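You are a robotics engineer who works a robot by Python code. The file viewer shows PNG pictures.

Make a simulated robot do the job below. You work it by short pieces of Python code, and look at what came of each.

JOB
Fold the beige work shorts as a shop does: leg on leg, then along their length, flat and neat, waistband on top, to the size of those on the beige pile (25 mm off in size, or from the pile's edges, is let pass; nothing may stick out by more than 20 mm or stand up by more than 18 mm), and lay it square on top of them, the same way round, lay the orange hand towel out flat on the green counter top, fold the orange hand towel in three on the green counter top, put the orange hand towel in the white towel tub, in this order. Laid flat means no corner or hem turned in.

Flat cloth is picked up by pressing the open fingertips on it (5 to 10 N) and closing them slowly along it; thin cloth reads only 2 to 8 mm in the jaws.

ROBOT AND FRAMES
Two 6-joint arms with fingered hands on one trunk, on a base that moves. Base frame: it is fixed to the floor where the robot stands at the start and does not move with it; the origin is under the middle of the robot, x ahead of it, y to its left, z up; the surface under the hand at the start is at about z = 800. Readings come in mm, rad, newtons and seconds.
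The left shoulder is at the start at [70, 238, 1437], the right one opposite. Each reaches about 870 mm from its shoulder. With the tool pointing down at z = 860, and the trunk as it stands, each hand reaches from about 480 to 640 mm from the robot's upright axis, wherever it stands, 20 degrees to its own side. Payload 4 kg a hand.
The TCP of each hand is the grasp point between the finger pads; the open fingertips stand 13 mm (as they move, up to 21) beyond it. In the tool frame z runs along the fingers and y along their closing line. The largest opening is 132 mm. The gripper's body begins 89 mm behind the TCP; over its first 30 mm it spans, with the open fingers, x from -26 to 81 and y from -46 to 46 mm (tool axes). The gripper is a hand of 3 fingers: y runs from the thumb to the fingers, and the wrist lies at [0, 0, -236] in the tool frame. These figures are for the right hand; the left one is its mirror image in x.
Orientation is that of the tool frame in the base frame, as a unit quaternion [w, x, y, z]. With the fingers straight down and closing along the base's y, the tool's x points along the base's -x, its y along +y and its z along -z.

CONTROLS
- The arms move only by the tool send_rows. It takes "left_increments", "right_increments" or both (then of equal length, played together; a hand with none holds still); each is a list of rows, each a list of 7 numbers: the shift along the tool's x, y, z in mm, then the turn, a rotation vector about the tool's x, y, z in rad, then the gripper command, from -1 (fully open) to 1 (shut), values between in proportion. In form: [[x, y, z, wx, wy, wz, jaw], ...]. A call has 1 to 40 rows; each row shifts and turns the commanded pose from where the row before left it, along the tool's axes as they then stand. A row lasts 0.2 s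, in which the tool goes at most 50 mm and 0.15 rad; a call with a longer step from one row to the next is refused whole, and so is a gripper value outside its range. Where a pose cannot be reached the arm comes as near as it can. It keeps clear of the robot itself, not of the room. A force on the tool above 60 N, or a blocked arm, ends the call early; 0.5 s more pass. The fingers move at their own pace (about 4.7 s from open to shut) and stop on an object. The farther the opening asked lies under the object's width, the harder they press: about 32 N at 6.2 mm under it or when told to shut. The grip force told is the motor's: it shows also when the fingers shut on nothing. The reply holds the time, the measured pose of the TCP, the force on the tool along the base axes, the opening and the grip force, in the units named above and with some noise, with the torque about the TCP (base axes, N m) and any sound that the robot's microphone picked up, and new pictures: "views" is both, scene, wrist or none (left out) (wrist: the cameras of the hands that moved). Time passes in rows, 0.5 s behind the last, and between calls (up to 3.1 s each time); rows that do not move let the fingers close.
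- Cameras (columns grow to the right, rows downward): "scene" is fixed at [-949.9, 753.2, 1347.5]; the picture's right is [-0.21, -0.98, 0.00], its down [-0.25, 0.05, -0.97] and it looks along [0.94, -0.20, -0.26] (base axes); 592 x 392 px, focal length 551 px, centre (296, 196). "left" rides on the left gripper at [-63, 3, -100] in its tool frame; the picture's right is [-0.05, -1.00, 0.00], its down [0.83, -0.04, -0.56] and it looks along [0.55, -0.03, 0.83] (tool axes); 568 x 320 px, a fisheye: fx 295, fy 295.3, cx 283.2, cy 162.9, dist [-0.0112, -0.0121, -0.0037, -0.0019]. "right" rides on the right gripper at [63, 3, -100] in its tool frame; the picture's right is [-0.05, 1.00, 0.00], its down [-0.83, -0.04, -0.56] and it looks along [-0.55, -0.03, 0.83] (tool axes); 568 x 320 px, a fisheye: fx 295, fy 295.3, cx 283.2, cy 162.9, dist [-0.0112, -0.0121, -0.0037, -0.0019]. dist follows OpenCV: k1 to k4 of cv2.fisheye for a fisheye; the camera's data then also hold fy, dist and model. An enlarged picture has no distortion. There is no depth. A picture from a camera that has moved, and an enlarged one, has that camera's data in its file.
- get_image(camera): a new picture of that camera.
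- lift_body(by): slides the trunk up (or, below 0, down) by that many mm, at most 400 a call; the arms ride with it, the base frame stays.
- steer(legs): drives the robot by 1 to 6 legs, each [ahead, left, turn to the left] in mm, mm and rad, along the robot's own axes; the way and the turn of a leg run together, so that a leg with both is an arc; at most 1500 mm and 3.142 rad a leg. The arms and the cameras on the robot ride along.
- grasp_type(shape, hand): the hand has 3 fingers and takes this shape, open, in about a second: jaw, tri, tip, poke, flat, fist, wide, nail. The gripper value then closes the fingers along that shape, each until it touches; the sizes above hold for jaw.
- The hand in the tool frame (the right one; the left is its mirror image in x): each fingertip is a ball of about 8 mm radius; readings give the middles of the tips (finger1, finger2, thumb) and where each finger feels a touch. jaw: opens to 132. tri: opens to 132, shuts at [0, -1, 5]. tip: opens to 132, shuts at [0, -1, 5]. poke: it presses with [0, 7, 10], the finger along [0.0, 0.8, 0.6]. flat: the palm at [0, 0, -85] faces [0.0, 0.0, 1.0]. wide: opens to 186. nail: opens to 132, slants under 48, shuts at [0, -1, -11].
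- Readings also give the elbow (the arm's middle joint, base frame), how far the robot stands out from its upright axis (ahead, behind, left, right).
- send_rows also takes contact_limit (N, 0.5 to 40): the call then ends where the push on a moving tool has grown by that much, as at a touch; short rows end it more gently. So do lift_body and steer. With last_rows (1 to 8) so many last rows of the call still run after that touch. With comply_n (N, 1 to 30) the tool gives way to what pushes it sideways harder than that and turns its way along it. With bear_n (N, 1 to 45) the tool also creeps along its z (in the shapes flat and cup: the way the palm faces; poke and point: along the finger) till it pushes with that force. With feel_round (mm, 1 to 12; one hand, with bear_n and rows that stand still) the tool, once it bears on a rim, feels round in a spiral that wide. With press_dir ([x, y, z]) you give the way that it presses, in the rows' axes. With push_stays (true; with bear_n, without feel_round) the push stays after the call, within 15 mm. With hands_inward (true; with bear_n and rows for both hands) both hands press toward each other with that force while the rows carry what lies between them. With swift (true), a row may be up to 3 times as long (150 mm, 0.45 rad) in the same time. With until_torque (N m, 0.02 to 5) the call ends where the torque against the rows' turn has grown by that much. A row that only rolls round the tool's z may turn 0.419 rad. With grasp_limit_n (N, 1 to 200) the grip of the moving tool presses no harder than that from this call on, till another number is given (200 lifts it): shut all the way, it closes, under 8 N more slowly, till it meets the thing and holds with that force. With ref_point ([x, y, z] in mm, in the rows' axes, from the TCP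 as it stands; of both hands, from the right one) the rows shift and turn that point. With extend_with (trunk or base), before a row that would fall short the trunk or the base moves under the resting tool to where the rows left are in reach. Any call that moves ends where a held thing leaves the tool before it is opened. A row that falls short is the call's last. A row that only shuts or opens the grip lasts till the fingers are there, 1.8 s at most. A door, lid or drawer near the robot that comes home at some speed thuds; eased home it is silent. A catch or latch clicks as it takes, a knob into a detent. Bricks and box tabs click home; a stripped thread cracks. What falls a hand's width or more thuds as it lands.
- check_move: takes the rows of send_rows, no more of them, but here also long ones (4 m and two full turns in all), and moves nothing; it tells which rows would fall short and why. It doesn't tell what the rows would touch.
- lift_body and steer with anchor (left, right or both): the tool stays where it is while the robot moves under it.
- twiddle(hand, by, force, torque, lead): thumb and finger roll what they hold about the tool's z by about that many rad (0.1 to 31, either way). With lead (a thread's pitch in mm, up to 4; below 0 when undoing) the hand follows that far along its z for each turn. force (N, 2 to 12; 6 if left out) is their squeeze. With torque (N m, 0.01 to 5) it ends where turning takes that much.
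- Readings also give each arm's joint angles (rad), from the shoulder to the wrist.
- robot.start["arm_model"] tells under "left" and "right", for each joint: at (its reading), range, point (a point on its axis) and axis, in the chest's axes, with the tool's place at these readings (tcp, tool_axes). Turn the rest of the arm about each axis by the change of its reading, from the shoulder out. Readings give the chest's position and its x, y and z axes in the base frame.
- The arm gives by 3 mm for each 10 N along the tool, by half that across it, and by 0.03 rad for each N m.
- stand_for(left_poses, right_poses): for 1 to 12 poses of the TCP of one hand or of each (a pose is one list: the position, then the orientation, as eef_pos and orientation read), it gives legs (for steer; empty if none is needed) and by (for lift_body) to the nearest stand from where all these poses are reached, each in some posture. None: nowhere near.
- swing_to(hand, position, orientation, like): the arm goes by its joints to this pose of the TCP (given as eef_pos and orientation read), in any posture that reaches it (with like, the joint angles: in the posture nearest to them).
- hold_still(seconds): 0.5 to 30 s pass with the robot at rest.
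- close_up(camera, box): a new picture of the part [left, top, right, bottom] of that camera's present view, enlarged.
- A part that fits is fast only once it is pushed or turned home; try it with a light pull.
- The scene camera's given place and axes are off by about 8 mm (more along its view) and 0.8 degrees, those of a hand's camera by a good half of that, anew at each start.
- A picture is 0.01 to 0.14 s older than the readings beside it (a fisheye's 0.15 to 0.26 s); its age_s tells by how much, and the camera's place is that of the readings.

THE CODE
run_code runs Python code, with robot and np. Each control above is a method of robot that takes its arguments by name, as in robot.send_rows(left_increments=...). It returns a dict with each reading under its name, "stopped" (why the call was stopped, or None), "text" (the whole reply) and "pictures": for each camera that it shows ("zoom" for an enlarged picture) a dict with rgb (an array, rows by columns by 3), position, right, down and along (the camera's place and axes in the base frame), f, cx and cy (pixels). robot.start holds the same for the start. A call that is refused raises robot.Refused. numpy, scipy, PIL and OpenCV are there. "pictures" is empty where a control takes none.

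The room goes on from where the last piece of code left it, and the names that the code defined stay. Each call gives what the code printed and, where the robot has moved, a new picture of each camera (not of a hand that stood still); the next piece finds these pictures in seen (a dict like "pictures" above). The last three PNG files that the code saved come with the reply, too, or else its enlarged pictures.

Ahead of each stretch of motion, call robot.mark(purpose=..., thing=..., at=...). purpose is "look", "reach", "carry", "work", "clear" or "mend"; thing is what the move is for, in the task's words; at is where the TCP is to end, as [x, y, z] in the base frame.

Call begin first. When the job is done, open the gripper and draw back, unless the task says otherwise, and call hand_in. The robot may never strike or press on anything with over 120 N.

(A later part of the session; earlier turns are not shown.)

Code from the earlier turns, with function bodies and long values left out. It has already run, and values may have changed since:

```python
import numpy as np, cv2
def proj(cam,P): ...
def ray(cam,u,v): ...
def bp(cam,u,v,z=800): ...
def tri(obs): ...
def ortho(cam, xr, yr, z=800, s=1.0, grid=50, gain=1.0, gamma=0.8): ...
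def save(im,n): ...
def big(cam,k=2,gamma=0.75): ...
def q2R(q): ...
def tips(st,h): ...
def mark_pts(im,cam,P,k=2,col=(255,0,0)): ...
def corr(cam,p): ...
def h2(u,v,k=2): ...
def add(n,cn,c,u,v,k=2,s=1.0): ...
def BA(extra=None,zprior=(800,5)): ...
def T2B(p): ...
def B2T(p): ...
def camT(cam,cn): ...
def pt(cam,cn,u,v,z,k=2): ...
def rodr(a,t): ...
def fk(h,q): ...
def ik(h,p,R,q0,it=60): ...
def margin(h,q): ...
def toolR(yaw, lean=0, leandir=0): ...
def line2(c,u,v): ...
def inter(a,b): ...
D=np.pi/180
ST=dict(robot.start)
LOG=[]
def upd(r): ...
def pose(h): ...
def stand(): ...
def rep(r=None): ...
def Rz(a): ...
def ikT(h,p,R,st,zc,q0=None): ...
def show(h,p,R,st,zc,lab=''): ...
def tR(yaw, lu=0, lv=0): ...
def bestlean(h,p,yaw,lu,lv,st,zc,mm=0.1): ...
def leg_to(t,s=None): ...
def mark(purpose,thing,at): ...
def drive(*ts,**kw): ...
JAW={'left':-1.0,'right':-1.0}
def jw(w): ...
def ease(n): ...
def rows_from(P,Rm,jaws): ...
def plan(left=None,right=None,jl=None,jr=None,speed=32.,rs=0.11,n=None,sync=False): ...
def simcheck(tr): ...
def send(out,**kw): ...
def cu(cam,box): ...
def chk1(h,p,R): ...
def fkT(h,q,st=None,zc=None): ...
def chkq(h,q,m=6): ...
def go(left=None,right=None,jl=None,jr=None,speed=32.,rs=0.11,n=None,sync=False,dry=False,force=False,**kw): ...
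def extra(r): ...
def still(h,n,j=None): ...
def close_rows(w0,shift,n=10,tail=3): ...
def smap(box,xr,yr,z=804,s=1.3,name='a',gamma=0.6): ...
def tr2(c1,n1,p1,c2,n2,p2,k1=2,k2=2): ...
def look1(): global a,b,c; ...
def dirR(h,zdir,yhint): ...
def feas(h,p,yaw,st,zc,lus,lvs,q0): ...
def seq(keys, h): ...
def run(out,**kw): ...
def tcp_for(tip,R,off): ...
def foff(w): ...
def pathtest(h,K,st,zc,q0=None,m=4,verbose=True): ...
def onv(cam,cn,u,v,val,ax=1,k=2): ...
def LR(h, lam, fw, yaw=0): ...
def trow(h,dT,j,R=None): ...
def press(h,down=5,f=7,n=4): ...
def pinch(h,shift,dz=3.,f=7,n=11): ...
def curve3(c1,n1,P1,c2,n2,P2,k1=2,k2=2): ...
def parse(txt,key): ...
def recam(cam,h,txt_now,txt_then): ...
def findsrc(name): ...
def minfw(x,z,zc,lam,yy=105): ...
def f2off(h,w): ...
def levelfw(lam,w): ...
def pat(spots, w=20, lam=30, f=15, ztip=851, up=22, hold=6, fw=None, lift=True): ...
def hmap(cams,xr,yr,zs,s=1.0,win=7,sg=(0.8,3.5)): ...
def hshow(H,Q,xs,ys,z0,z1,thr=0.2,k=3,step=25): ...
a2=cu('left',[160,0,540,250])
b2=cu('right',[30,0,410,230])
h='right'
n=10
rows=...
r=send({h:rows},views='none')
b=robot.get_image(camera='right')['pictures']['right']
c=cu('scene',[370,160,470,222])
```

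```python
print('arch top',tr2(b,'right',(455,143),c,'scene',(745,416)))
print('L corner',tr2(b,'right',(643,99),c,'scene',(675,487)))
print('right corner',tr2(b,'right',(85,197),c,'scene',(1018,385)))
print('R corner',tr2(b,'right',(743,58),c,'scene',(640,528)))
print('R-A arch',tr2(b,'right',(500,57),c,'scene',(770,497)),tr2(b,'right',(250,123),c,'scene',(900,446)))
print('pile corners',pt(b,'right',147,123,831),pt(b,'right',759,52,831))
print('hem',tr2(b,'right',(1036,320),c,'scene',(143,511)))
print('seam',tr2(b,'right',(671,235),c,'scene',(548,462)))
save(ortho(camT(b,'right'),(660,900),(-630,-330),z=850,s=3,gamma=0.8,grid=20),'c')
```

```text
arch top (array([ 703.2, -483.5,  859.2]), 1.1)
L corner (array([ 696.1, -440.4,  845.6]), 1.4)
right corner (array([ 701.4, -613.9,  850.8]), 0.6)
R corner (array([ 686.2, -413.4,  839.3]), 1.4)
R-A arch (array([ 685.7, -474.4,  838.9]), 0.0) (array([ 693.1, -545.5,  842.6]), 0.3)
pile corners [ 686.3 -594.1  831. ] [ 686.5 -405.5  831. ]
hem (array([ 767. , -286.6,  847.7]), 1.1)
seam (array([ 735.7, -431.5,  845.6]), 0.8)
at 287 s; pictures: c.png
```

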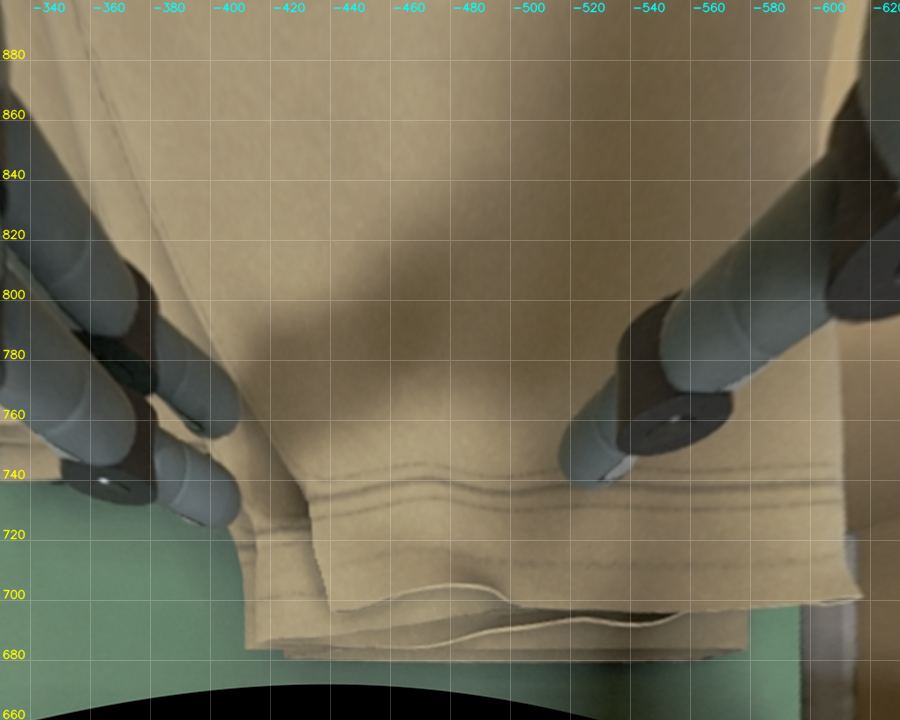

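```python
Rt=tR(90,0,-3); off=[0,78/2+8,5]
pB=tcp_for([718,-453,847],Rt,off); print(pB)
mark('mend','beige work shorts',pB+[0,24,0])
r=go(right=[(pB+[0,0,26],Rt),(pB,Rt)],speed=16,views='none')
pd=[float(x) for x in Rt.T@np.array([0,0,-1.])]
rows=[trow(h,[0,0,-1],JAW[h])]+still(h,3)+[trow(h,np.array([0,24,0])/9,JAW[h]) for i in range(9)]+still(h,1)
r=send({h:rows},bear_n=7,press_dir=pd,views='none'); rep(r); extra(r)
print([B2T(np.array(t)).round(1) for t in tips(ST,h)])
b=robot.get_image(camera='right')['pictures']['right']; save(big(b,2,0.8),'b')
c=cu('scene',[370,160,470,222]); save(big(c,2,0.6),'a')
```

```text
[ 718.    -499.674  854.453]
right rows 6 worst err 0.0 min marg 0.03 max dq 0.04 end q [ 0.45 -0.07  0.    1.16 -0.11 -1.61 -1.54]
stopped: None
t 288.2 stand [ 168.9 -281.2] 0.1 chest z 1382.4
left [ 754.9 -171.7  982.2] y [0.99 0.   0.1 ] z [ 0.09 -0.5  -0.86] w 21.8 gf 0.2 F [-0.5  0.3  0.2] q [ 0.51 -0.04  0.    1.38  0.5  -1.75  0.12]
right [ 717.8 -499.7  855.3] y [ 0.    1.   -0.05] z [ 0.   -0.05 -1.  ] w 78.0 gf 0.1 F [-0.4  0.1  2.3] q [ 0.42 -0.06  0.    1.21 -0.11 -1.63 -1.55]
stopped: None
t 291.4 stand [ 168.9 -281.2] 0.1 chest z 1382.3
left [ 754.7 -172.   982.2] y [0.99 0.   0.1 ] z [ 0.09 -0.5  -0.86] w 21.8 gf 0.0 F [-0.2  0.4  0.3] q [ 0.51 -0.04  0.    1.37  0.5  -1.75  0.12]
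right [ 718.3 -476.8  853.6] y [ 0.    1.   -0.05] z [ 0.01 -0.05 -1.  ] w 77.7 gf 0.1 F [-0.3 -3.7  6.2] q [ 0.43 -0.11  0.    1.19 -0.15 -1.62 -1.53]
[array([ 706.6, -430.9,  846. ]), array([ 730.8, -430.6,  845.5]), array([ 717.5, -525.1,  851.9])]
at 291 s; pictures: scene, right, b.png, a.png
```

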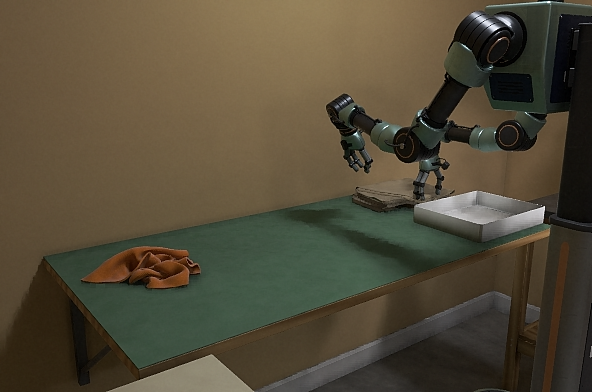

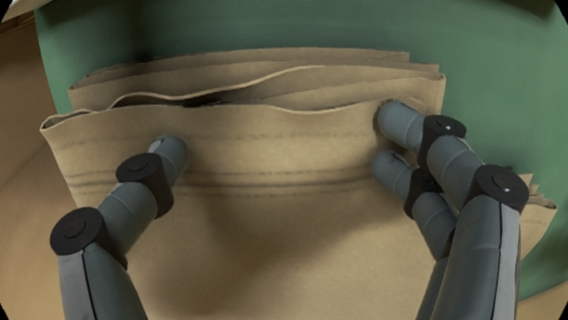

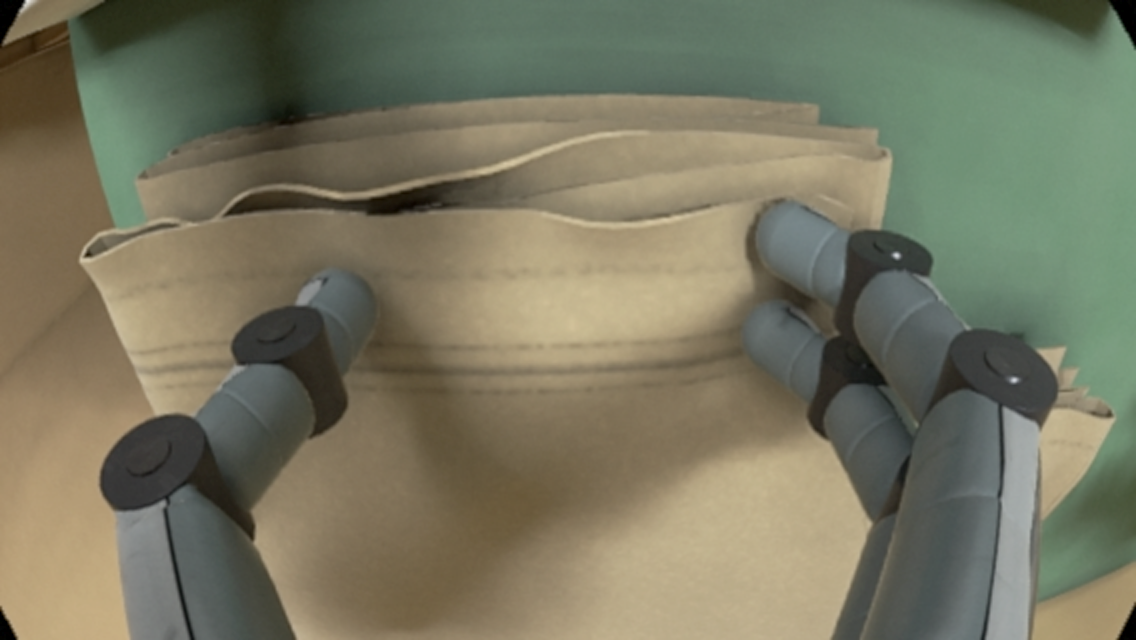

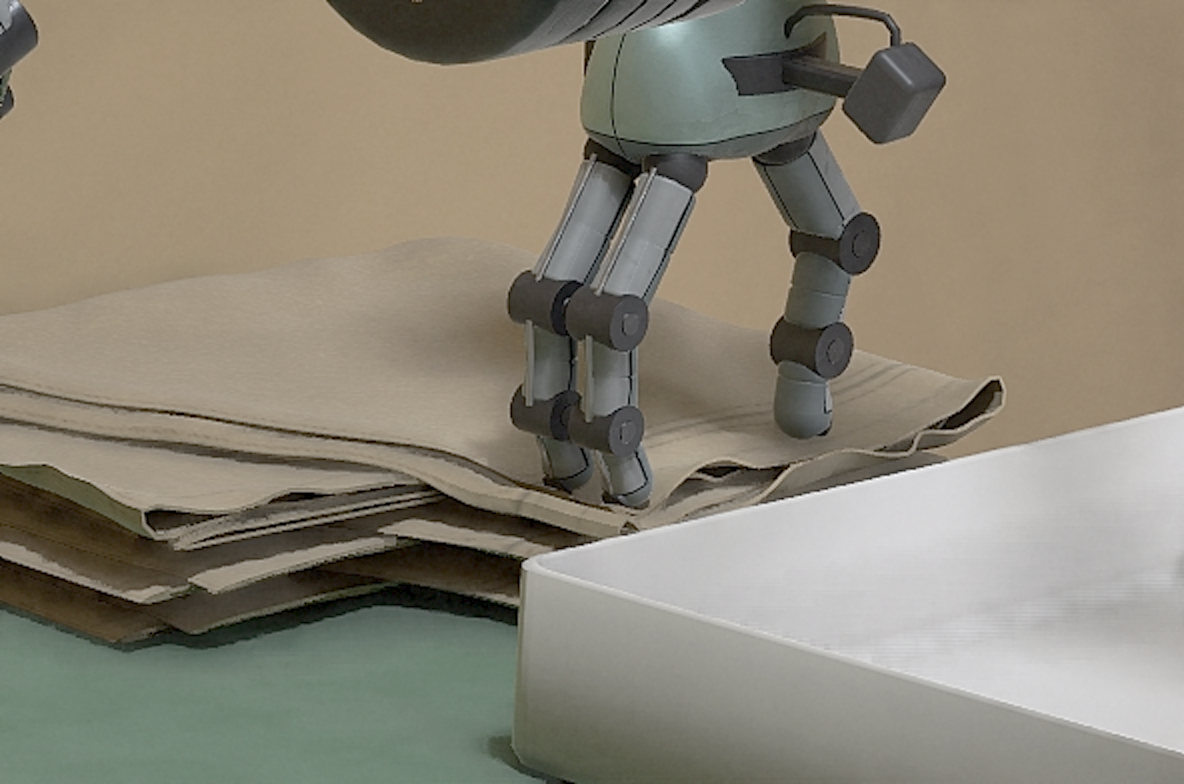

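```python
print('right corner',tr2(b,'right',(82,261),c,'scene',(999,378)))
mark('clear','beige work shorts',[735,-480,960])
p,R=pose(h)
r=go(right=[(p+[0,0,25],None),((740,-485,965),tR(90))],speed=26,views='none')
b=robot.get_image(camera='right')['pictures']['right']; save(big(b,2,0.8),'b')
c=cu('scene',[345,165,465,225]); save(big(c,2,0.6),'a')
save(ortho(camT(b,'right'),(660,990),(-640,-260),z=848,s=2.6,gamma=0.8,grid=20),'c')
```

```text
right corner (array([ 697.3, -598.2,  856.1]), 0.5)
right rows 6 worst err 0.0 min marg 0.03 max dq 0.08 end q [ 0.56 -0.08  0.    1.33 -0.07 -1.9  -1.55]
stopped: None
t 293.0 stand [ 168.9 -281.2] 0.1 chest z 1382.4
left [ 755.1 -171.7  982. ] y [1.   0.01 0.1 ] z [ 0.09 -0.5  -0.86] w 21.8 gf 0.1 F [-0.4  0.3  0.1] q [ 0.51 -0.04  0.    1.38  0.5  -1.75  0.12]
right [ 739.7 -482.5  963.2] y [ 0.    1.   -0.01] z [-0.   -0.01 -1.  ] w 75.7 gf 0.0 F [-0.4 -0.1 -0.1] q [ 0.54 -0.08  0.    1.37 -0.08 -1.91 -1.55]
at 293 s; pictures: scene, right, b.png, a.png, c.png
```

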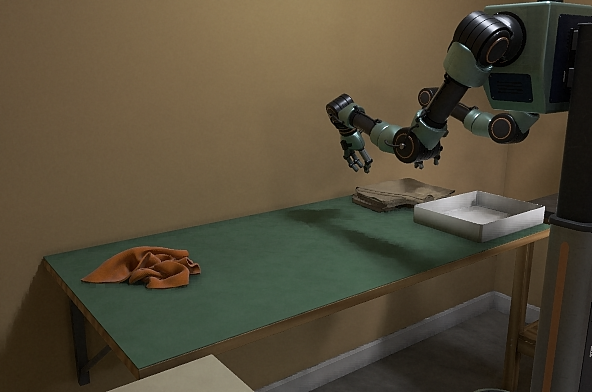

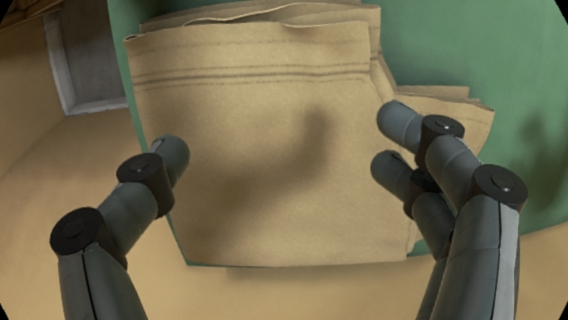

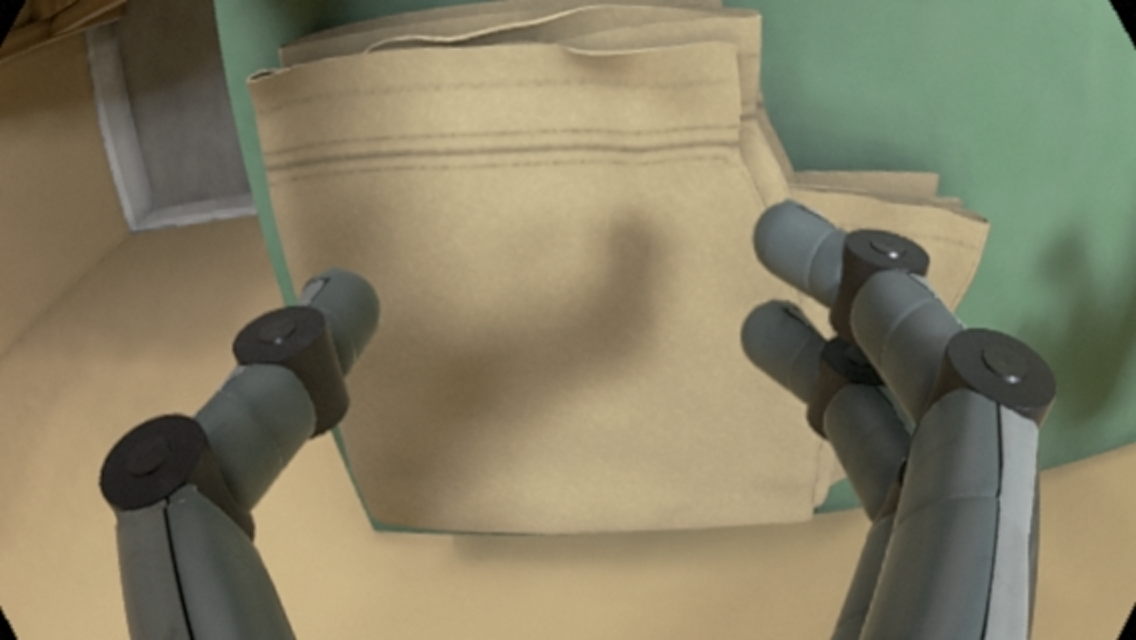

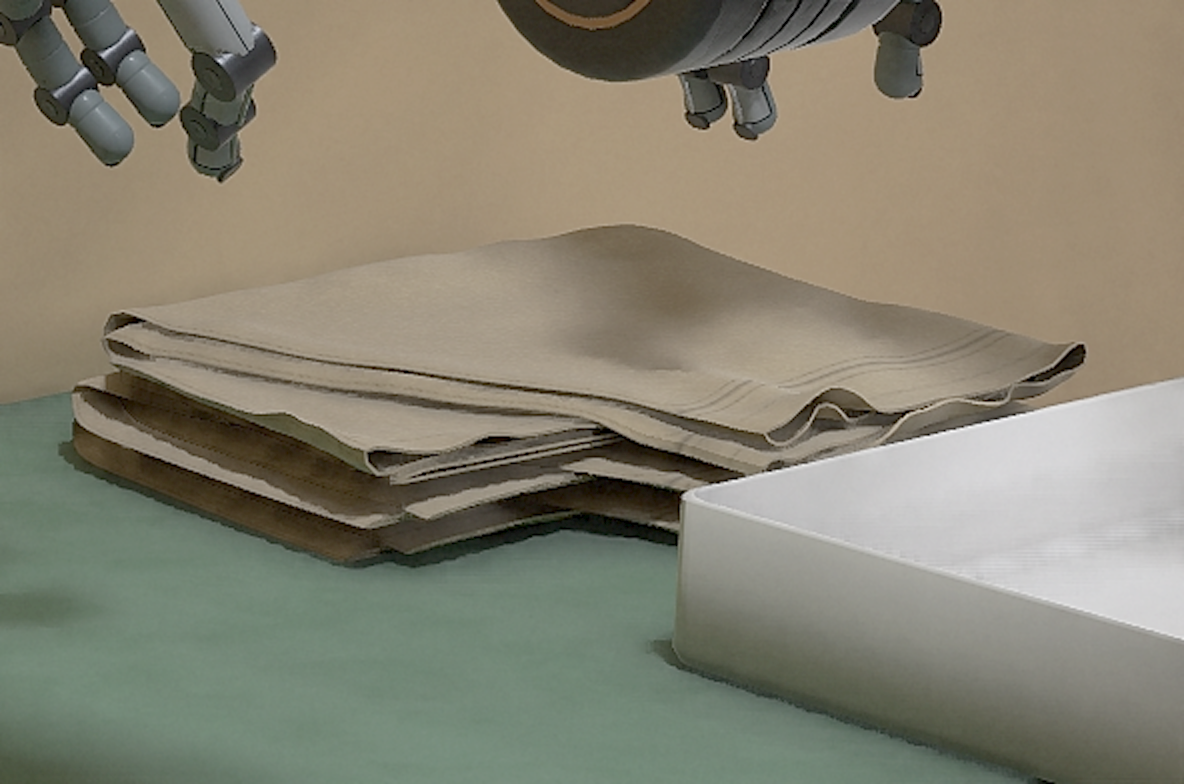

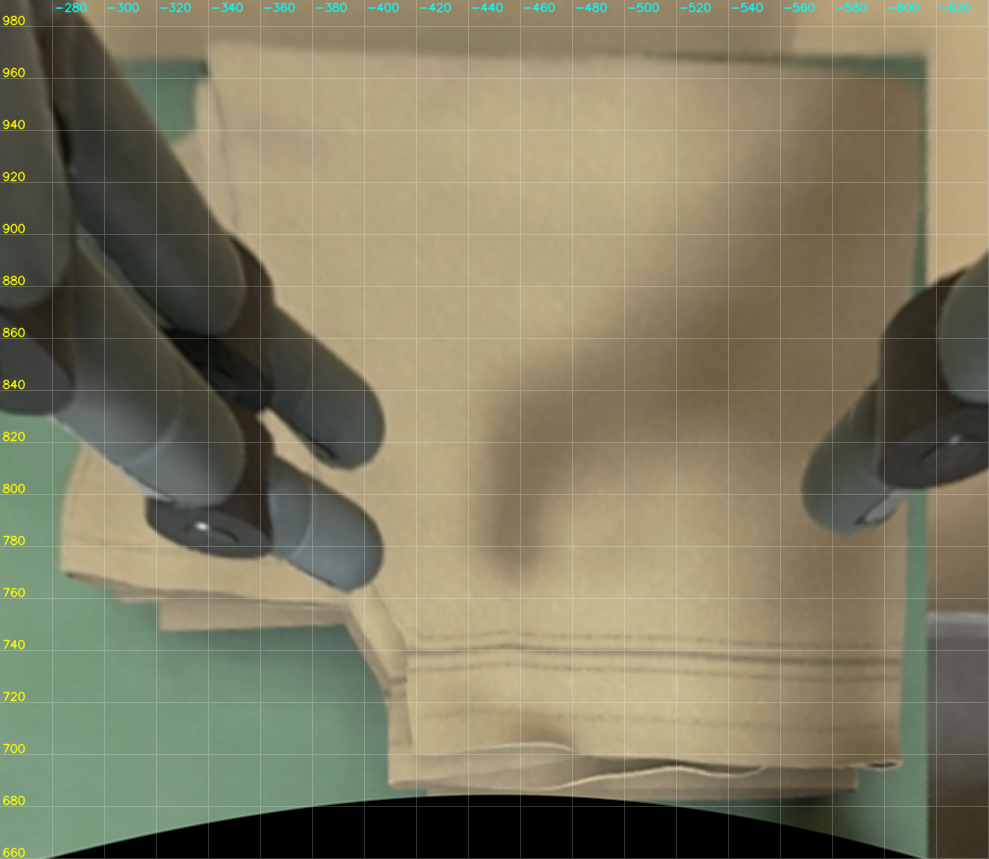

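```python
c=cu('scene',[72,228,212,308]); save(big(c,2,0.7),'a')
c2=cu('scene',[110,236,208,298]); save(big(c2,2,0.7),'b')
save(ortho(camT(c,'scene'),(600,1030),(380,800),z=815,s=2,gamma=0.7),'c')
```

```text
at 293 s; pictures: a.png, b.png, c.png
```

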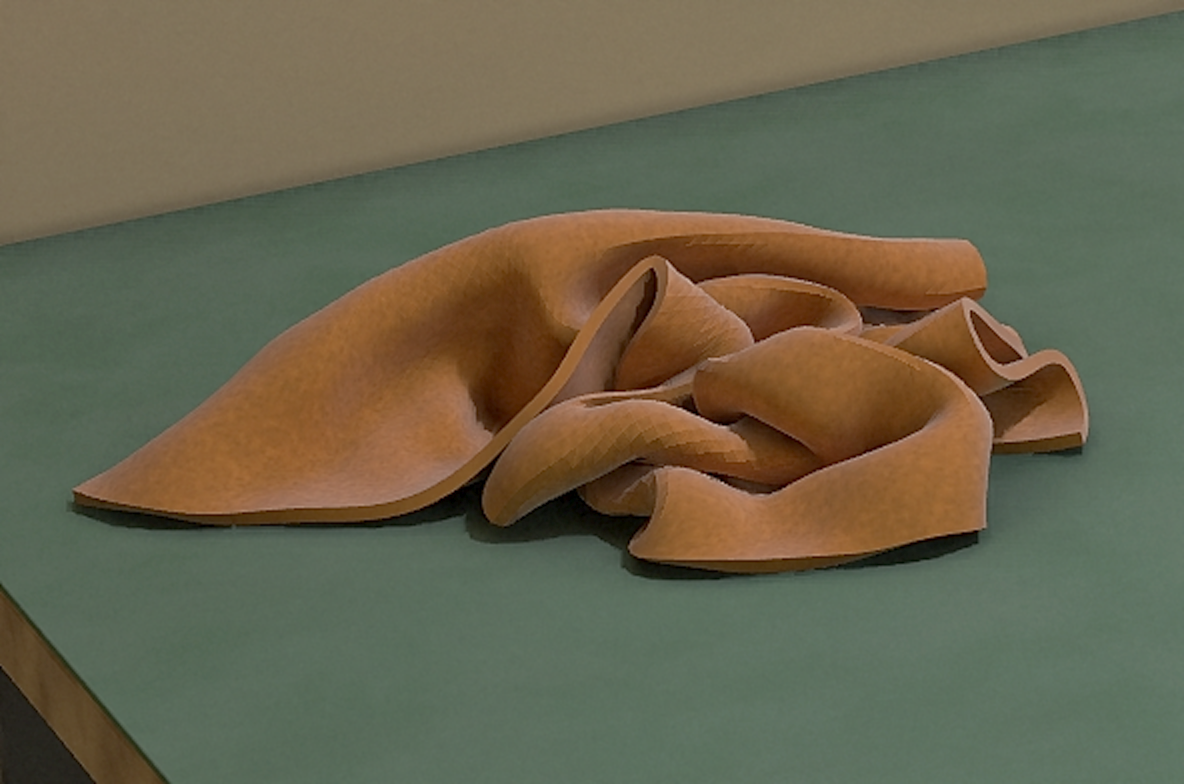

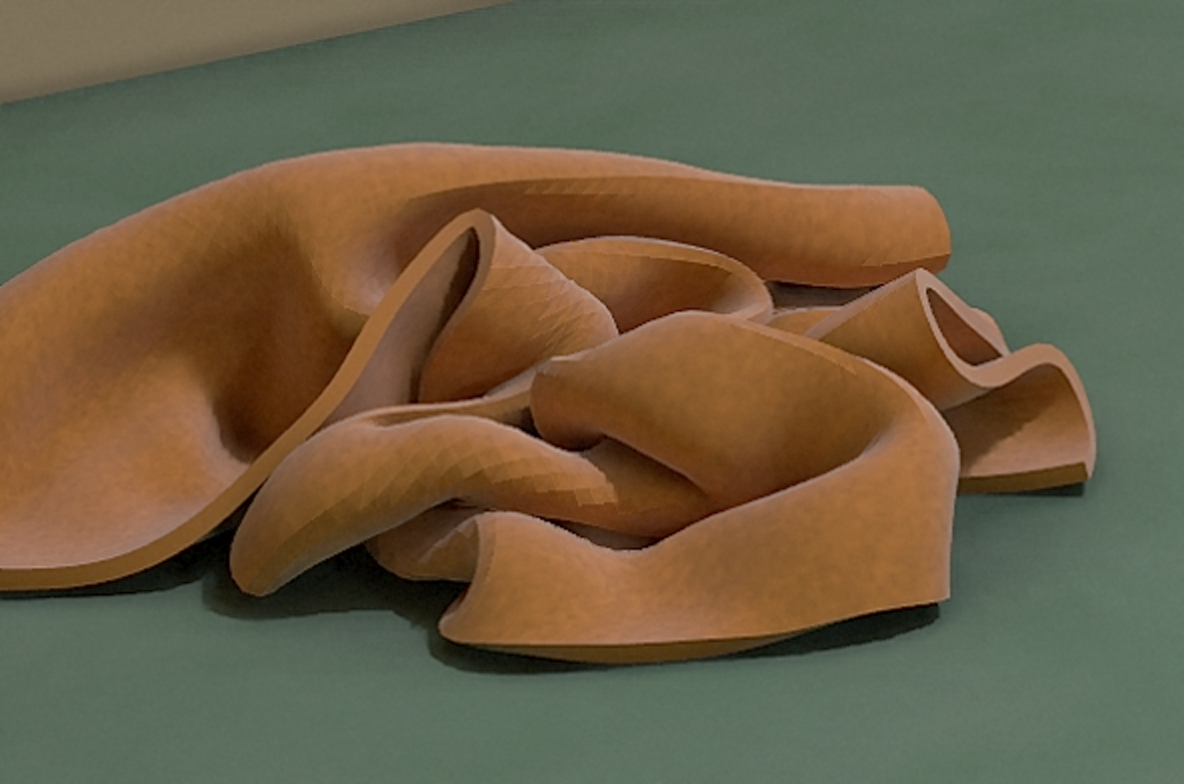

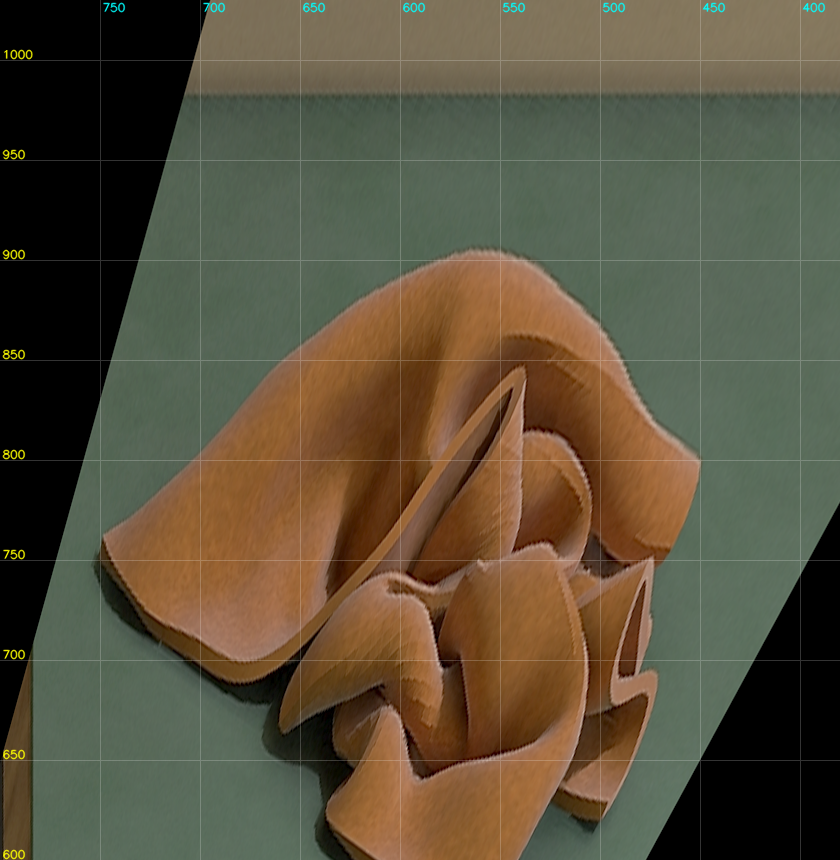

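```python
mark('reach','orange hand towel',[735,715,990])
r=drive([130,430,0])
r=go(left=[((735,715,990),LR('left',24,8))],right=[((670,330,975),LR('right',22,8,45)),((660,440,975),LR('right',44,10))],jl=jw(50),jr=jw(50),views='none')
a=robot.get_image(camera='left')['pictures']['left']
b=robot.get_image(camera='right')['pictures']['right']
a2=cu('left',[130,0,470,230]); save(big(a2,2,0.7),'a')
b2=cu('right',[140,0,480,200]); save(big(b2,2,0.8),'b')
```

```text
stopped: None
t 297.4 stand [133.2 432.7] -0.2 chest z 1382.4
left [718.5 535.3 982. ] y [1.  0.  0.1] z [ 0.09 -0.5  -0.86] w 21.8 gf 0.0 F [-0.2  0.4  0.2] q [ 0.51 -0.04  0.    1.38  0.5  -1.75  0.12]
right [701.7 224.1 962.8] y [ 0.01  1.   -0.01] z [-0.   -0.01 -1.  ] w 75.7 gf 0.0 F [-0.2  0.1  0.2] q [ 0.54 -0.08  0.    1.37 -0.08 -1.91 -1.55]
left rows 19 worst err 0.0 min marg 0.12 max dq 0.02 end q [ 0.59  0.32  0.    1.23  0.72 -1.73 -0.04]
right rows 19 worst err 53.5 min marg 0.00 max dq 0.11 end q [ 0.29 -0.15  0.    1.53  0.54 -1.63  0.06]
right hand would fall short: row 13, 14, 15, 16, 17, 18, 19 (row 13: the arm would meet the robot's body; short by 7.0 mm and 0.052 rad; no clear posture reaches the last pose from here; it does with the base 71.0 mm ahead and 71.0 to the left; it does with the tool turned by [-0.105, 0.157, 0.175] rad about the base axes; with extend_with the robot looks for a place from which the rows are in reach)
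left fingertips at the last pose, as now bent (base frame): [[391.0, 953.0, 993.0], [383.0, 974.0, 984.0], [352.0, 947.0, 983.0]]
right fingertips at the last pose, as now bent (base frame): [[451.0, 705.0, 988.0], [461.0, 691.0, 972.0], [373.0, 659.0, 964.0]]
Traceback (most recent call last):
  File "code126", line 3, in <module>
    r=go(left=[((735,715,990),LR('left',24,8))],right=[((670,330,975),LR('right',22,8,45)),((660,440,975),LR('right',44,10))],jl=jw(50),jr=jw(50),views='none')
  File "code21", line 10, in go
    if not ok and not force: raise RuntimeError('path not reachable; nothing moved')
                             ^^^^^^^^^^^^^^^^^^^^^^^^^^^^^^^^^^^^^^^^^^^^^^^^^^^^^^^
RuntimeError: path not reachable; nothing moved
at 297 s; pictures: scene, right, left
```

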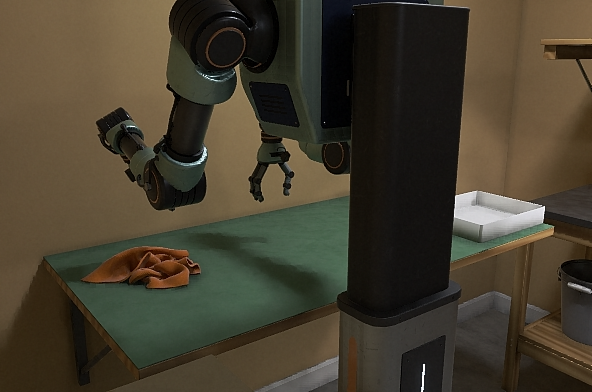

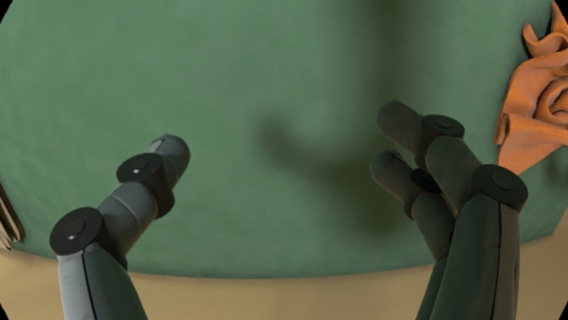

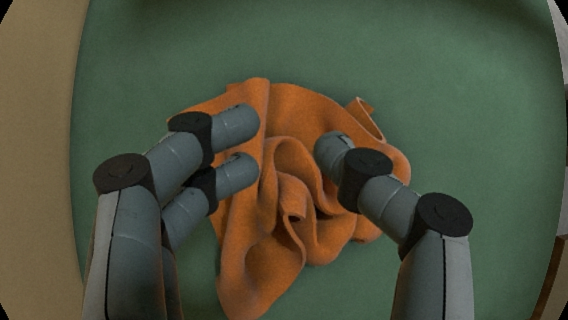

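```python
a1=cu('left',[150,60,430,320]); save(big(a1,2,0.7),'a')
b1=cu('right',[450,0,568,200]); save(big(b1,2,0.8),'b')
r=go(left=[((735,715,990),LR('left',24,8))],jl=jw(50),views='none')
a2=cu('left',[130,0,470,230]); save(big(a2,2,0.7),'c')
```

```text
left rows 9 worst err 0.0 min marg 0.12 max dq 0.06 end q [ 0.59  0.32  0.    1.23  0.72 -1.73 -0.04]
stopped: None
t 299.7 stand [133.1 432.8] -0.2 chest z 1382.4
left [734.8 715.4 990.6] y [ 0.99 -0.    0.14] z [ 0.12 -0.41 -0.9 ] w 49.9 gf 0.0 F [-0.4 -0.  -0.2] q [ 0.57  0.33  0.    1.27  0.73 -1.74 -0.03]
right [701.7 224.2 962.6] y [ 0.01  1.   -0.01] z [-0.   -0.01 -1.  ] w 75.7 gf 0.0 F [-0.5  0.3  0.1] q [ 0.54 -0.08  0.    1.37 -0.08 -1.91 -1.55]
at 300 s; pictures: scene, left, a.png, b.png, c.png
```

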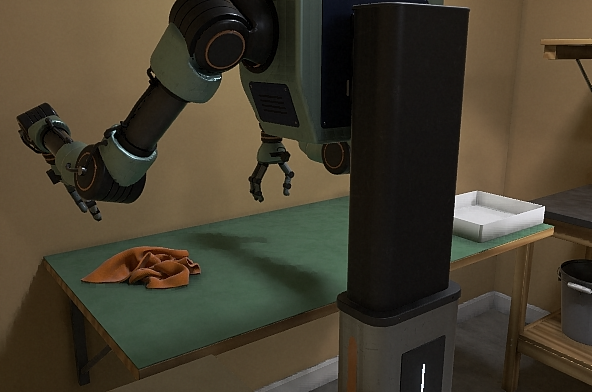

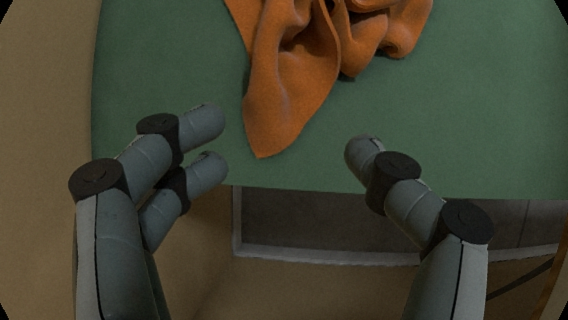

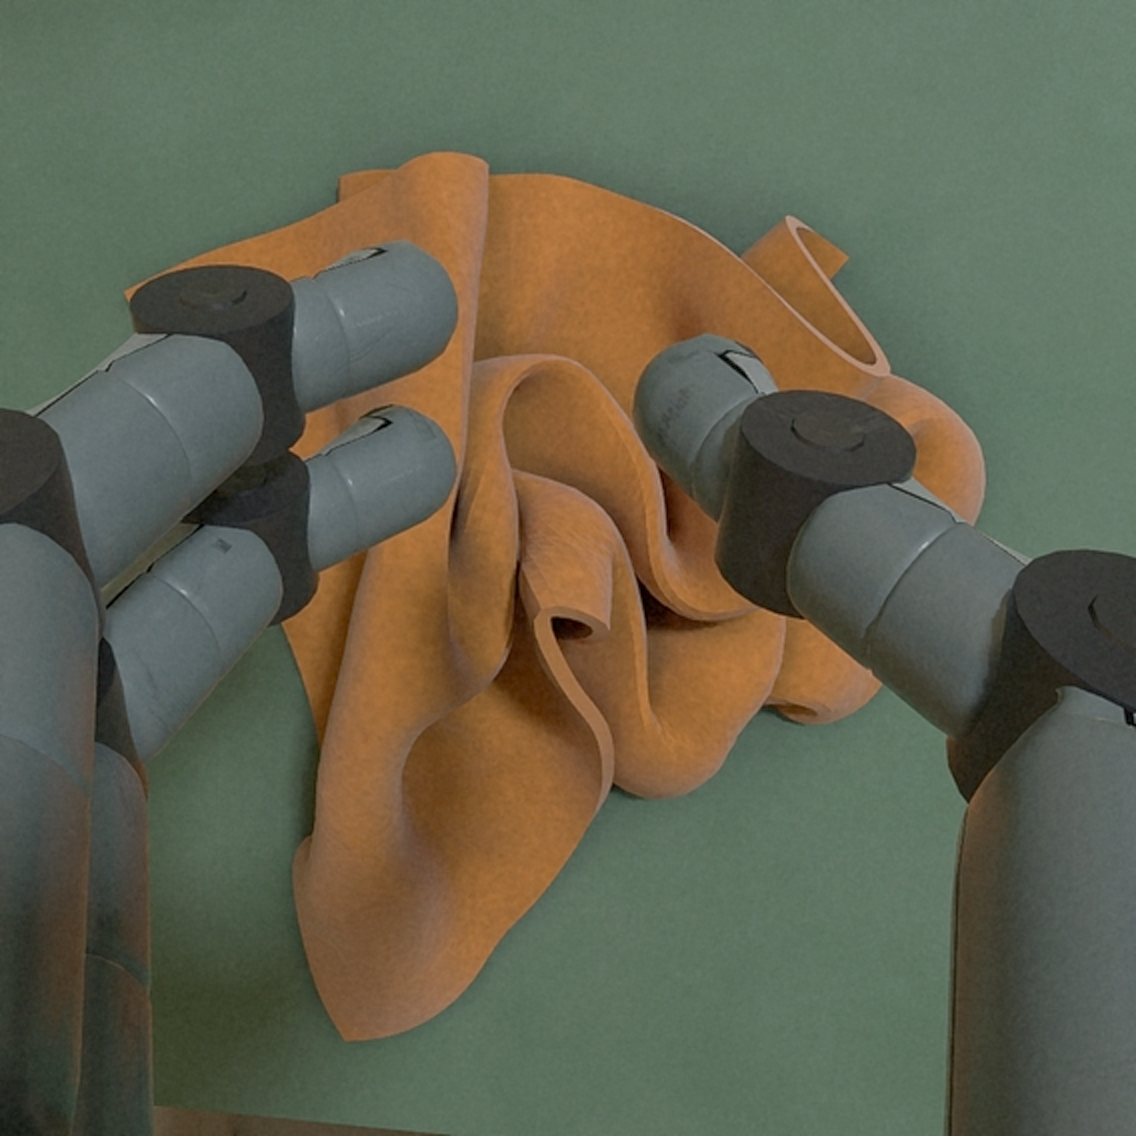

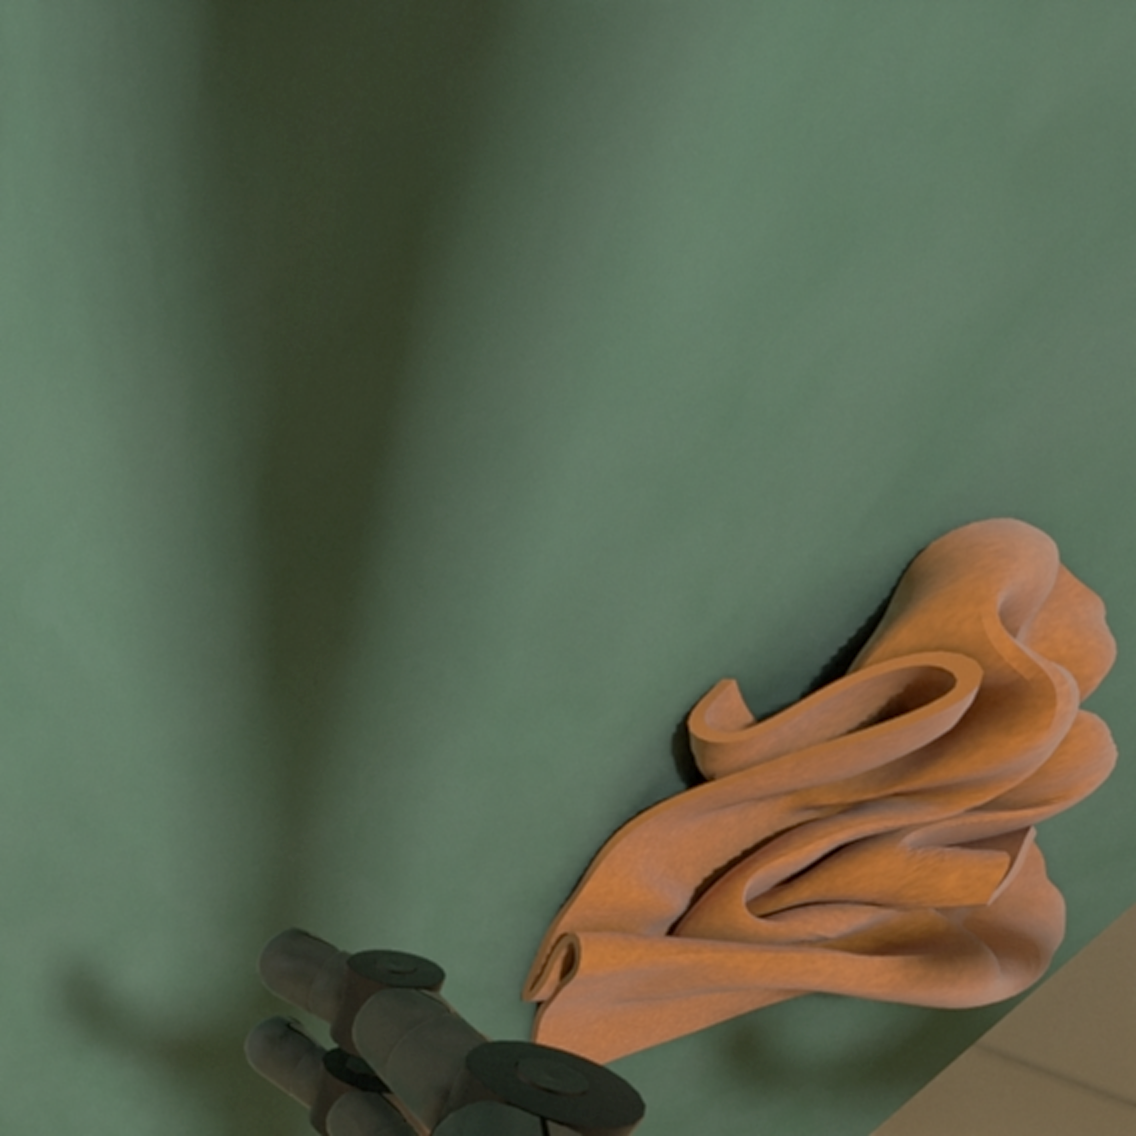

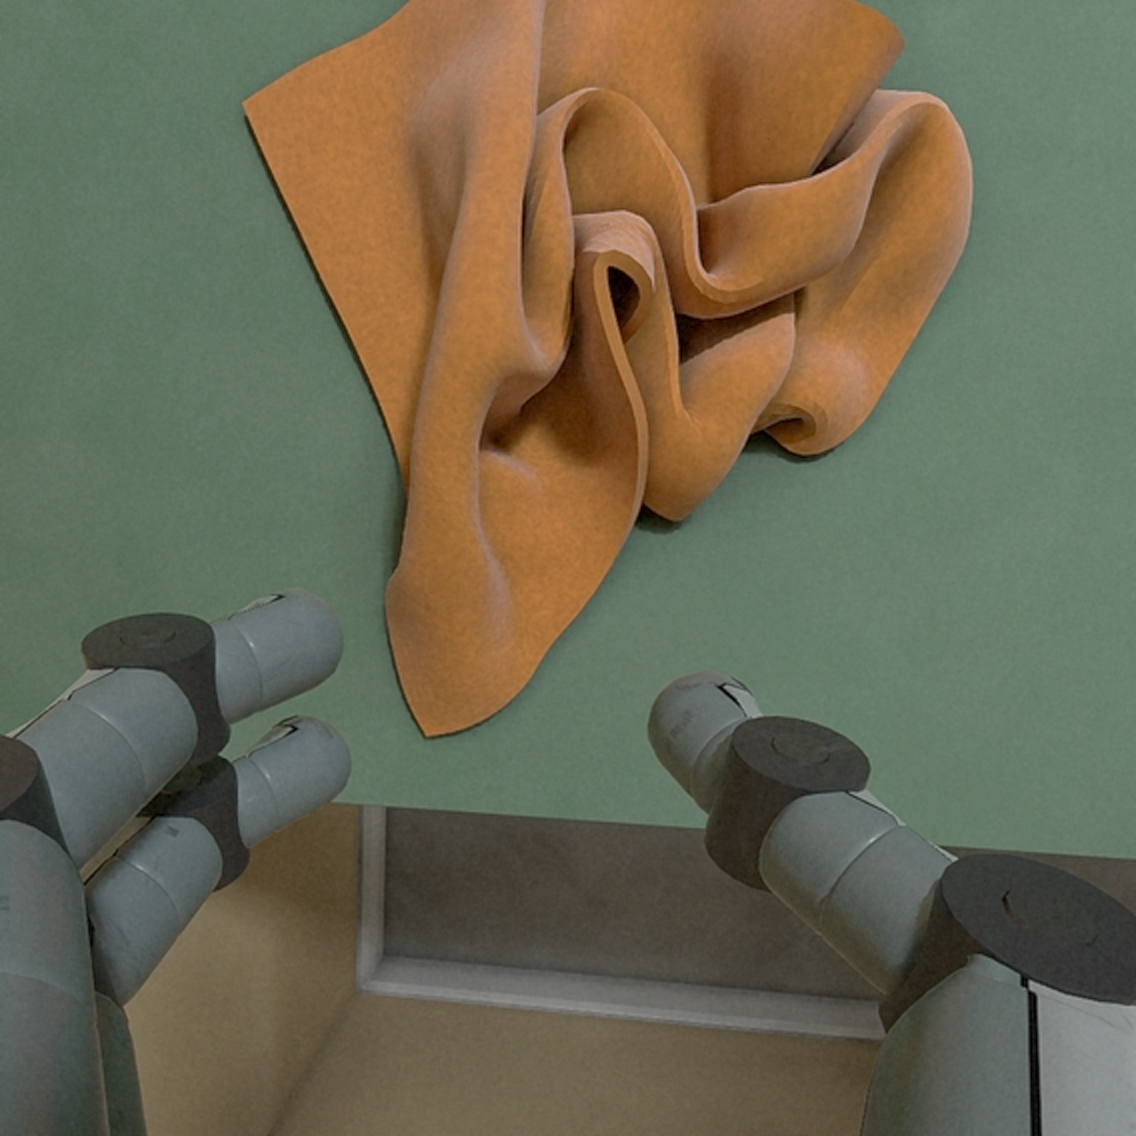

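```python
print('A',tr2(a1,'left',(345,1040),a2,'left',(427,737)),tr2(c,'scene',(74,490),a2,'left',(427,737)))
print('D',tr2(a1,'left',(124,294),a2,'left',(244,102)),pt(a2,'left',244,102,805))
print('C',tr2(a1,'left',(848,258),c,'scene',(1083,437)), tr2(a1,'left',(848,258),b1,'right',(735,680)))
for p in [(387,600),(405,480),(350,330),(300,65),(400,12),(530,680),(640,510)]: print(p,pt(a2,'left',*p,806))
print('edge pt',tr2(a1,'left',(295,860),a2,'left',(388,590)))
print('near fold',tr2(a2,'left',(678,520),c,'scene',(498,523)))
for p in [(400,168),(490,165),(340,178),(560,177),(740,255),(885,370),(790,215)]: print(p,pt(a1,'left',*p,815))
save(np.hstack([ortho(camT(a1,'left'),(540,940),(420,800),z=808,s=1.5),ortho(camT(a2,'left'),(540,940),(420,800),z=808,s=1.5)]),'a')
```

```text
A (array([785.6, 746. , 804.9]), 0.0) (array([784.7, 744.3, 806. ]), 1.6)
D (array([862.2, 509.8, 808.9]), 0.3) [863.7 507.4 805. ]
C (array([643.1, 489.3, 806.7]), 0.8) (array([643.1, 490.9, 811.1]), 1.4)
(387, 600) [803.7 690.3 806. ]
(405, 480) [797.5 643.2 806. ]
(350, 330) [820.8 587.9 806. ]
(300, 65) [841.3 496.5 806. ]
(400, 12) [803.6 480.8 806. ]
(530, 680) [743.6 719.8 806. ]
(640, 510) [704.7 652.2 806. ]
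edge pt (array([803.2, 686.4, 807.1]), 0.1)
near fold (array([689.4, 653.5, 804.8]), 1.9)
(400, 168) [776.1 469.9 815. ]
(490, 165) [749.5 468.2 815. ]
(340, 178) [793.9 473.4 815. ]
(560, 177) [728.9 471.  815. ]
(740, 255) [675.9 491.5 815. ]
(885, 370) [632.9 522.6 815. ]
(790, 215) [662.5 479.7 815. ]
at 300 s; pictures: a.png
```

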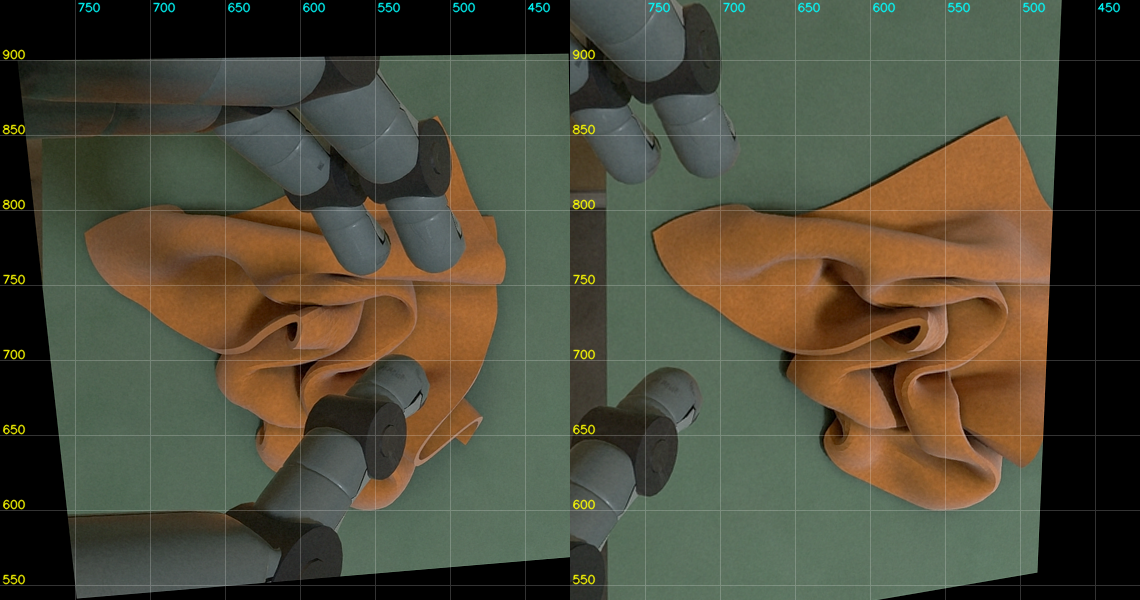

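```python
def LY(h,lam,fw,yaw): return Rz(yaw*D)@LR(h,lam,fw)
A_=np.array([785,745.]); D_=np.array([863,508.])
def cornerTCP(Cn,yaw,sg,along,inset,w):
    n=np.array([np.cos(yaw*D),np.sin(yaw*D)]); t=np.array([n[1],-n[0]])*sg
    return Cn+t*along-n*inset+n*(w/2+8.5)
pa=cornerTCP(A_,18,1,27,32,40); pdd=cornerTCP(D_,26,-1,24,32,40); print(pa,pdd)
for st in [(230,400,15),(240,370,22),(260,380,20),(250,350,26),(270,360,24),(270,400,15)]:
    S=[st[0],st[1],st[2]*D]; print(st)
    for zc in (1382,1330):
        res=[]
        for h,p,yw in (('left',pa,18),('right',pdd,26)):
            best=None
            for lam in (0,6,12,18,24,30,36):
                for fw in (0,4,8):
                    q,e=ikT(h,(p[0],p[1],817),LY(h,lam,fw,yw),S,zc,[0.5,0,0,1.0,0.3,-1.5,0])
                    if e<0.5 and margin(h,q)>0.04 and q[3]>0.4: best=(lam,fw,round(q[3],2)); break
                if best: break
            res.append(best)
        print('  ',zc,res)
cT=cu('scene',[90,335,270,392]); save(big(cT,2,0.7),'a')
```

```text
[790.015 718.24 ] [849.333 528.037]
(230, 400, 15)
   1382 [(6, 4, np.float64(0.42)), None]
   1330 [(6, 0, np.float64(0.63)), None]
(240, 370, 22)
   1382 [None, None]
   1330 [(18, 4, np.float64(0.41)), (24, 4, np.float64(0.56))]
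(260, 380, 20)
   1382 [(12, 4, np.float64(0.49)), None]
   1330 [(12, 0, np.float64(0.68)), (30, 0, np.float64(0.44))]
(250, 350, 26)
   1382 [None, (18, 8, np.float64(0.6))]
   1330 [(18, 8, np.float64(0.44)), (18, 0, np.float64(0.61))]
(270, 360, 24)
   1382 [(18, 8, np.float64(0.45)), (24, 4, np.float64(0.54))]
   1330 [(18, 0, np.float64(0.45)), (24, 0, np.float64(0.74))]
(270, 400, 15)
   1382 [(6, 0, np.float64(0.74)), None]
   1330 [(6, 0, np.float64(0.99)), None]
at 300 s; pictures: a.png
```

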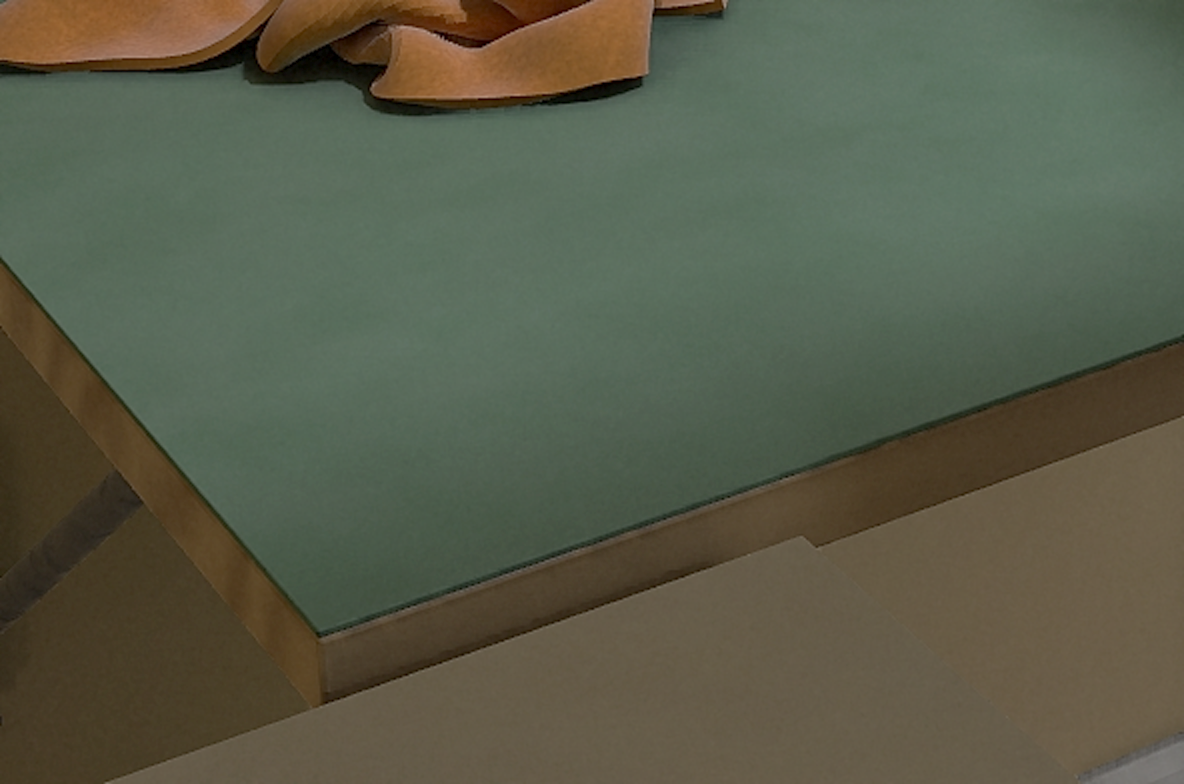

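```python
S=[280,365,25*D]
RL=LY('left',19,1,18); RR=LY('right',21,1,26)
show('left',(pa[0],pa[1],817),RL,S,1382); show('right',(pdd[0],pdd[1],817),RR,S,1382); show('left',*pose('left'),S,1382)
mark('reach','orange hand towel',[pa[0],pa[1],870])
r=drive(S,anchor='left')
```

```text
left [790. 718. 817.] err 11.5 marg 0.06 [ 0.81 -0.09  0.    0.4   0.29 -1.22 -0.16]
 right [849. 528. 817.] err 0.0 marg 0.05 [ 0.67 -0.1   0.    0.63  0.3  -1.28 -0.04]
 left [735. 715. 991.] err 0.0 marg 0.08 [ 0.57 -0.02  0.    1.32  0.45 -1.92 -0.3 ]
stopped: None
t 304.2 stand [279.5 366.4] 24.6 chest z 1382.4
left [734.5 717.2 989.6] y [ 0.99 -0.    0.14] z [ 0.12 -0.41 -0.9 ] w 49.9 gf 0.1 F [-0.1  0.3 -0.2] q [ 0.56 -0.03  0.    1.36  0.44 -1.94 -0.29]
right [882.4 420.6 962.3] y [-0.42  0.91 -0.01] z [ 0.   -0.01 -1.  ] w 75.7 gf 0.0 F [-0.2 -0.1  0.2] q [ 0.54 -0.08  0.    1.37 -0.08 -1.91 -1.55]
at 304 s; pictures: scene, right
```

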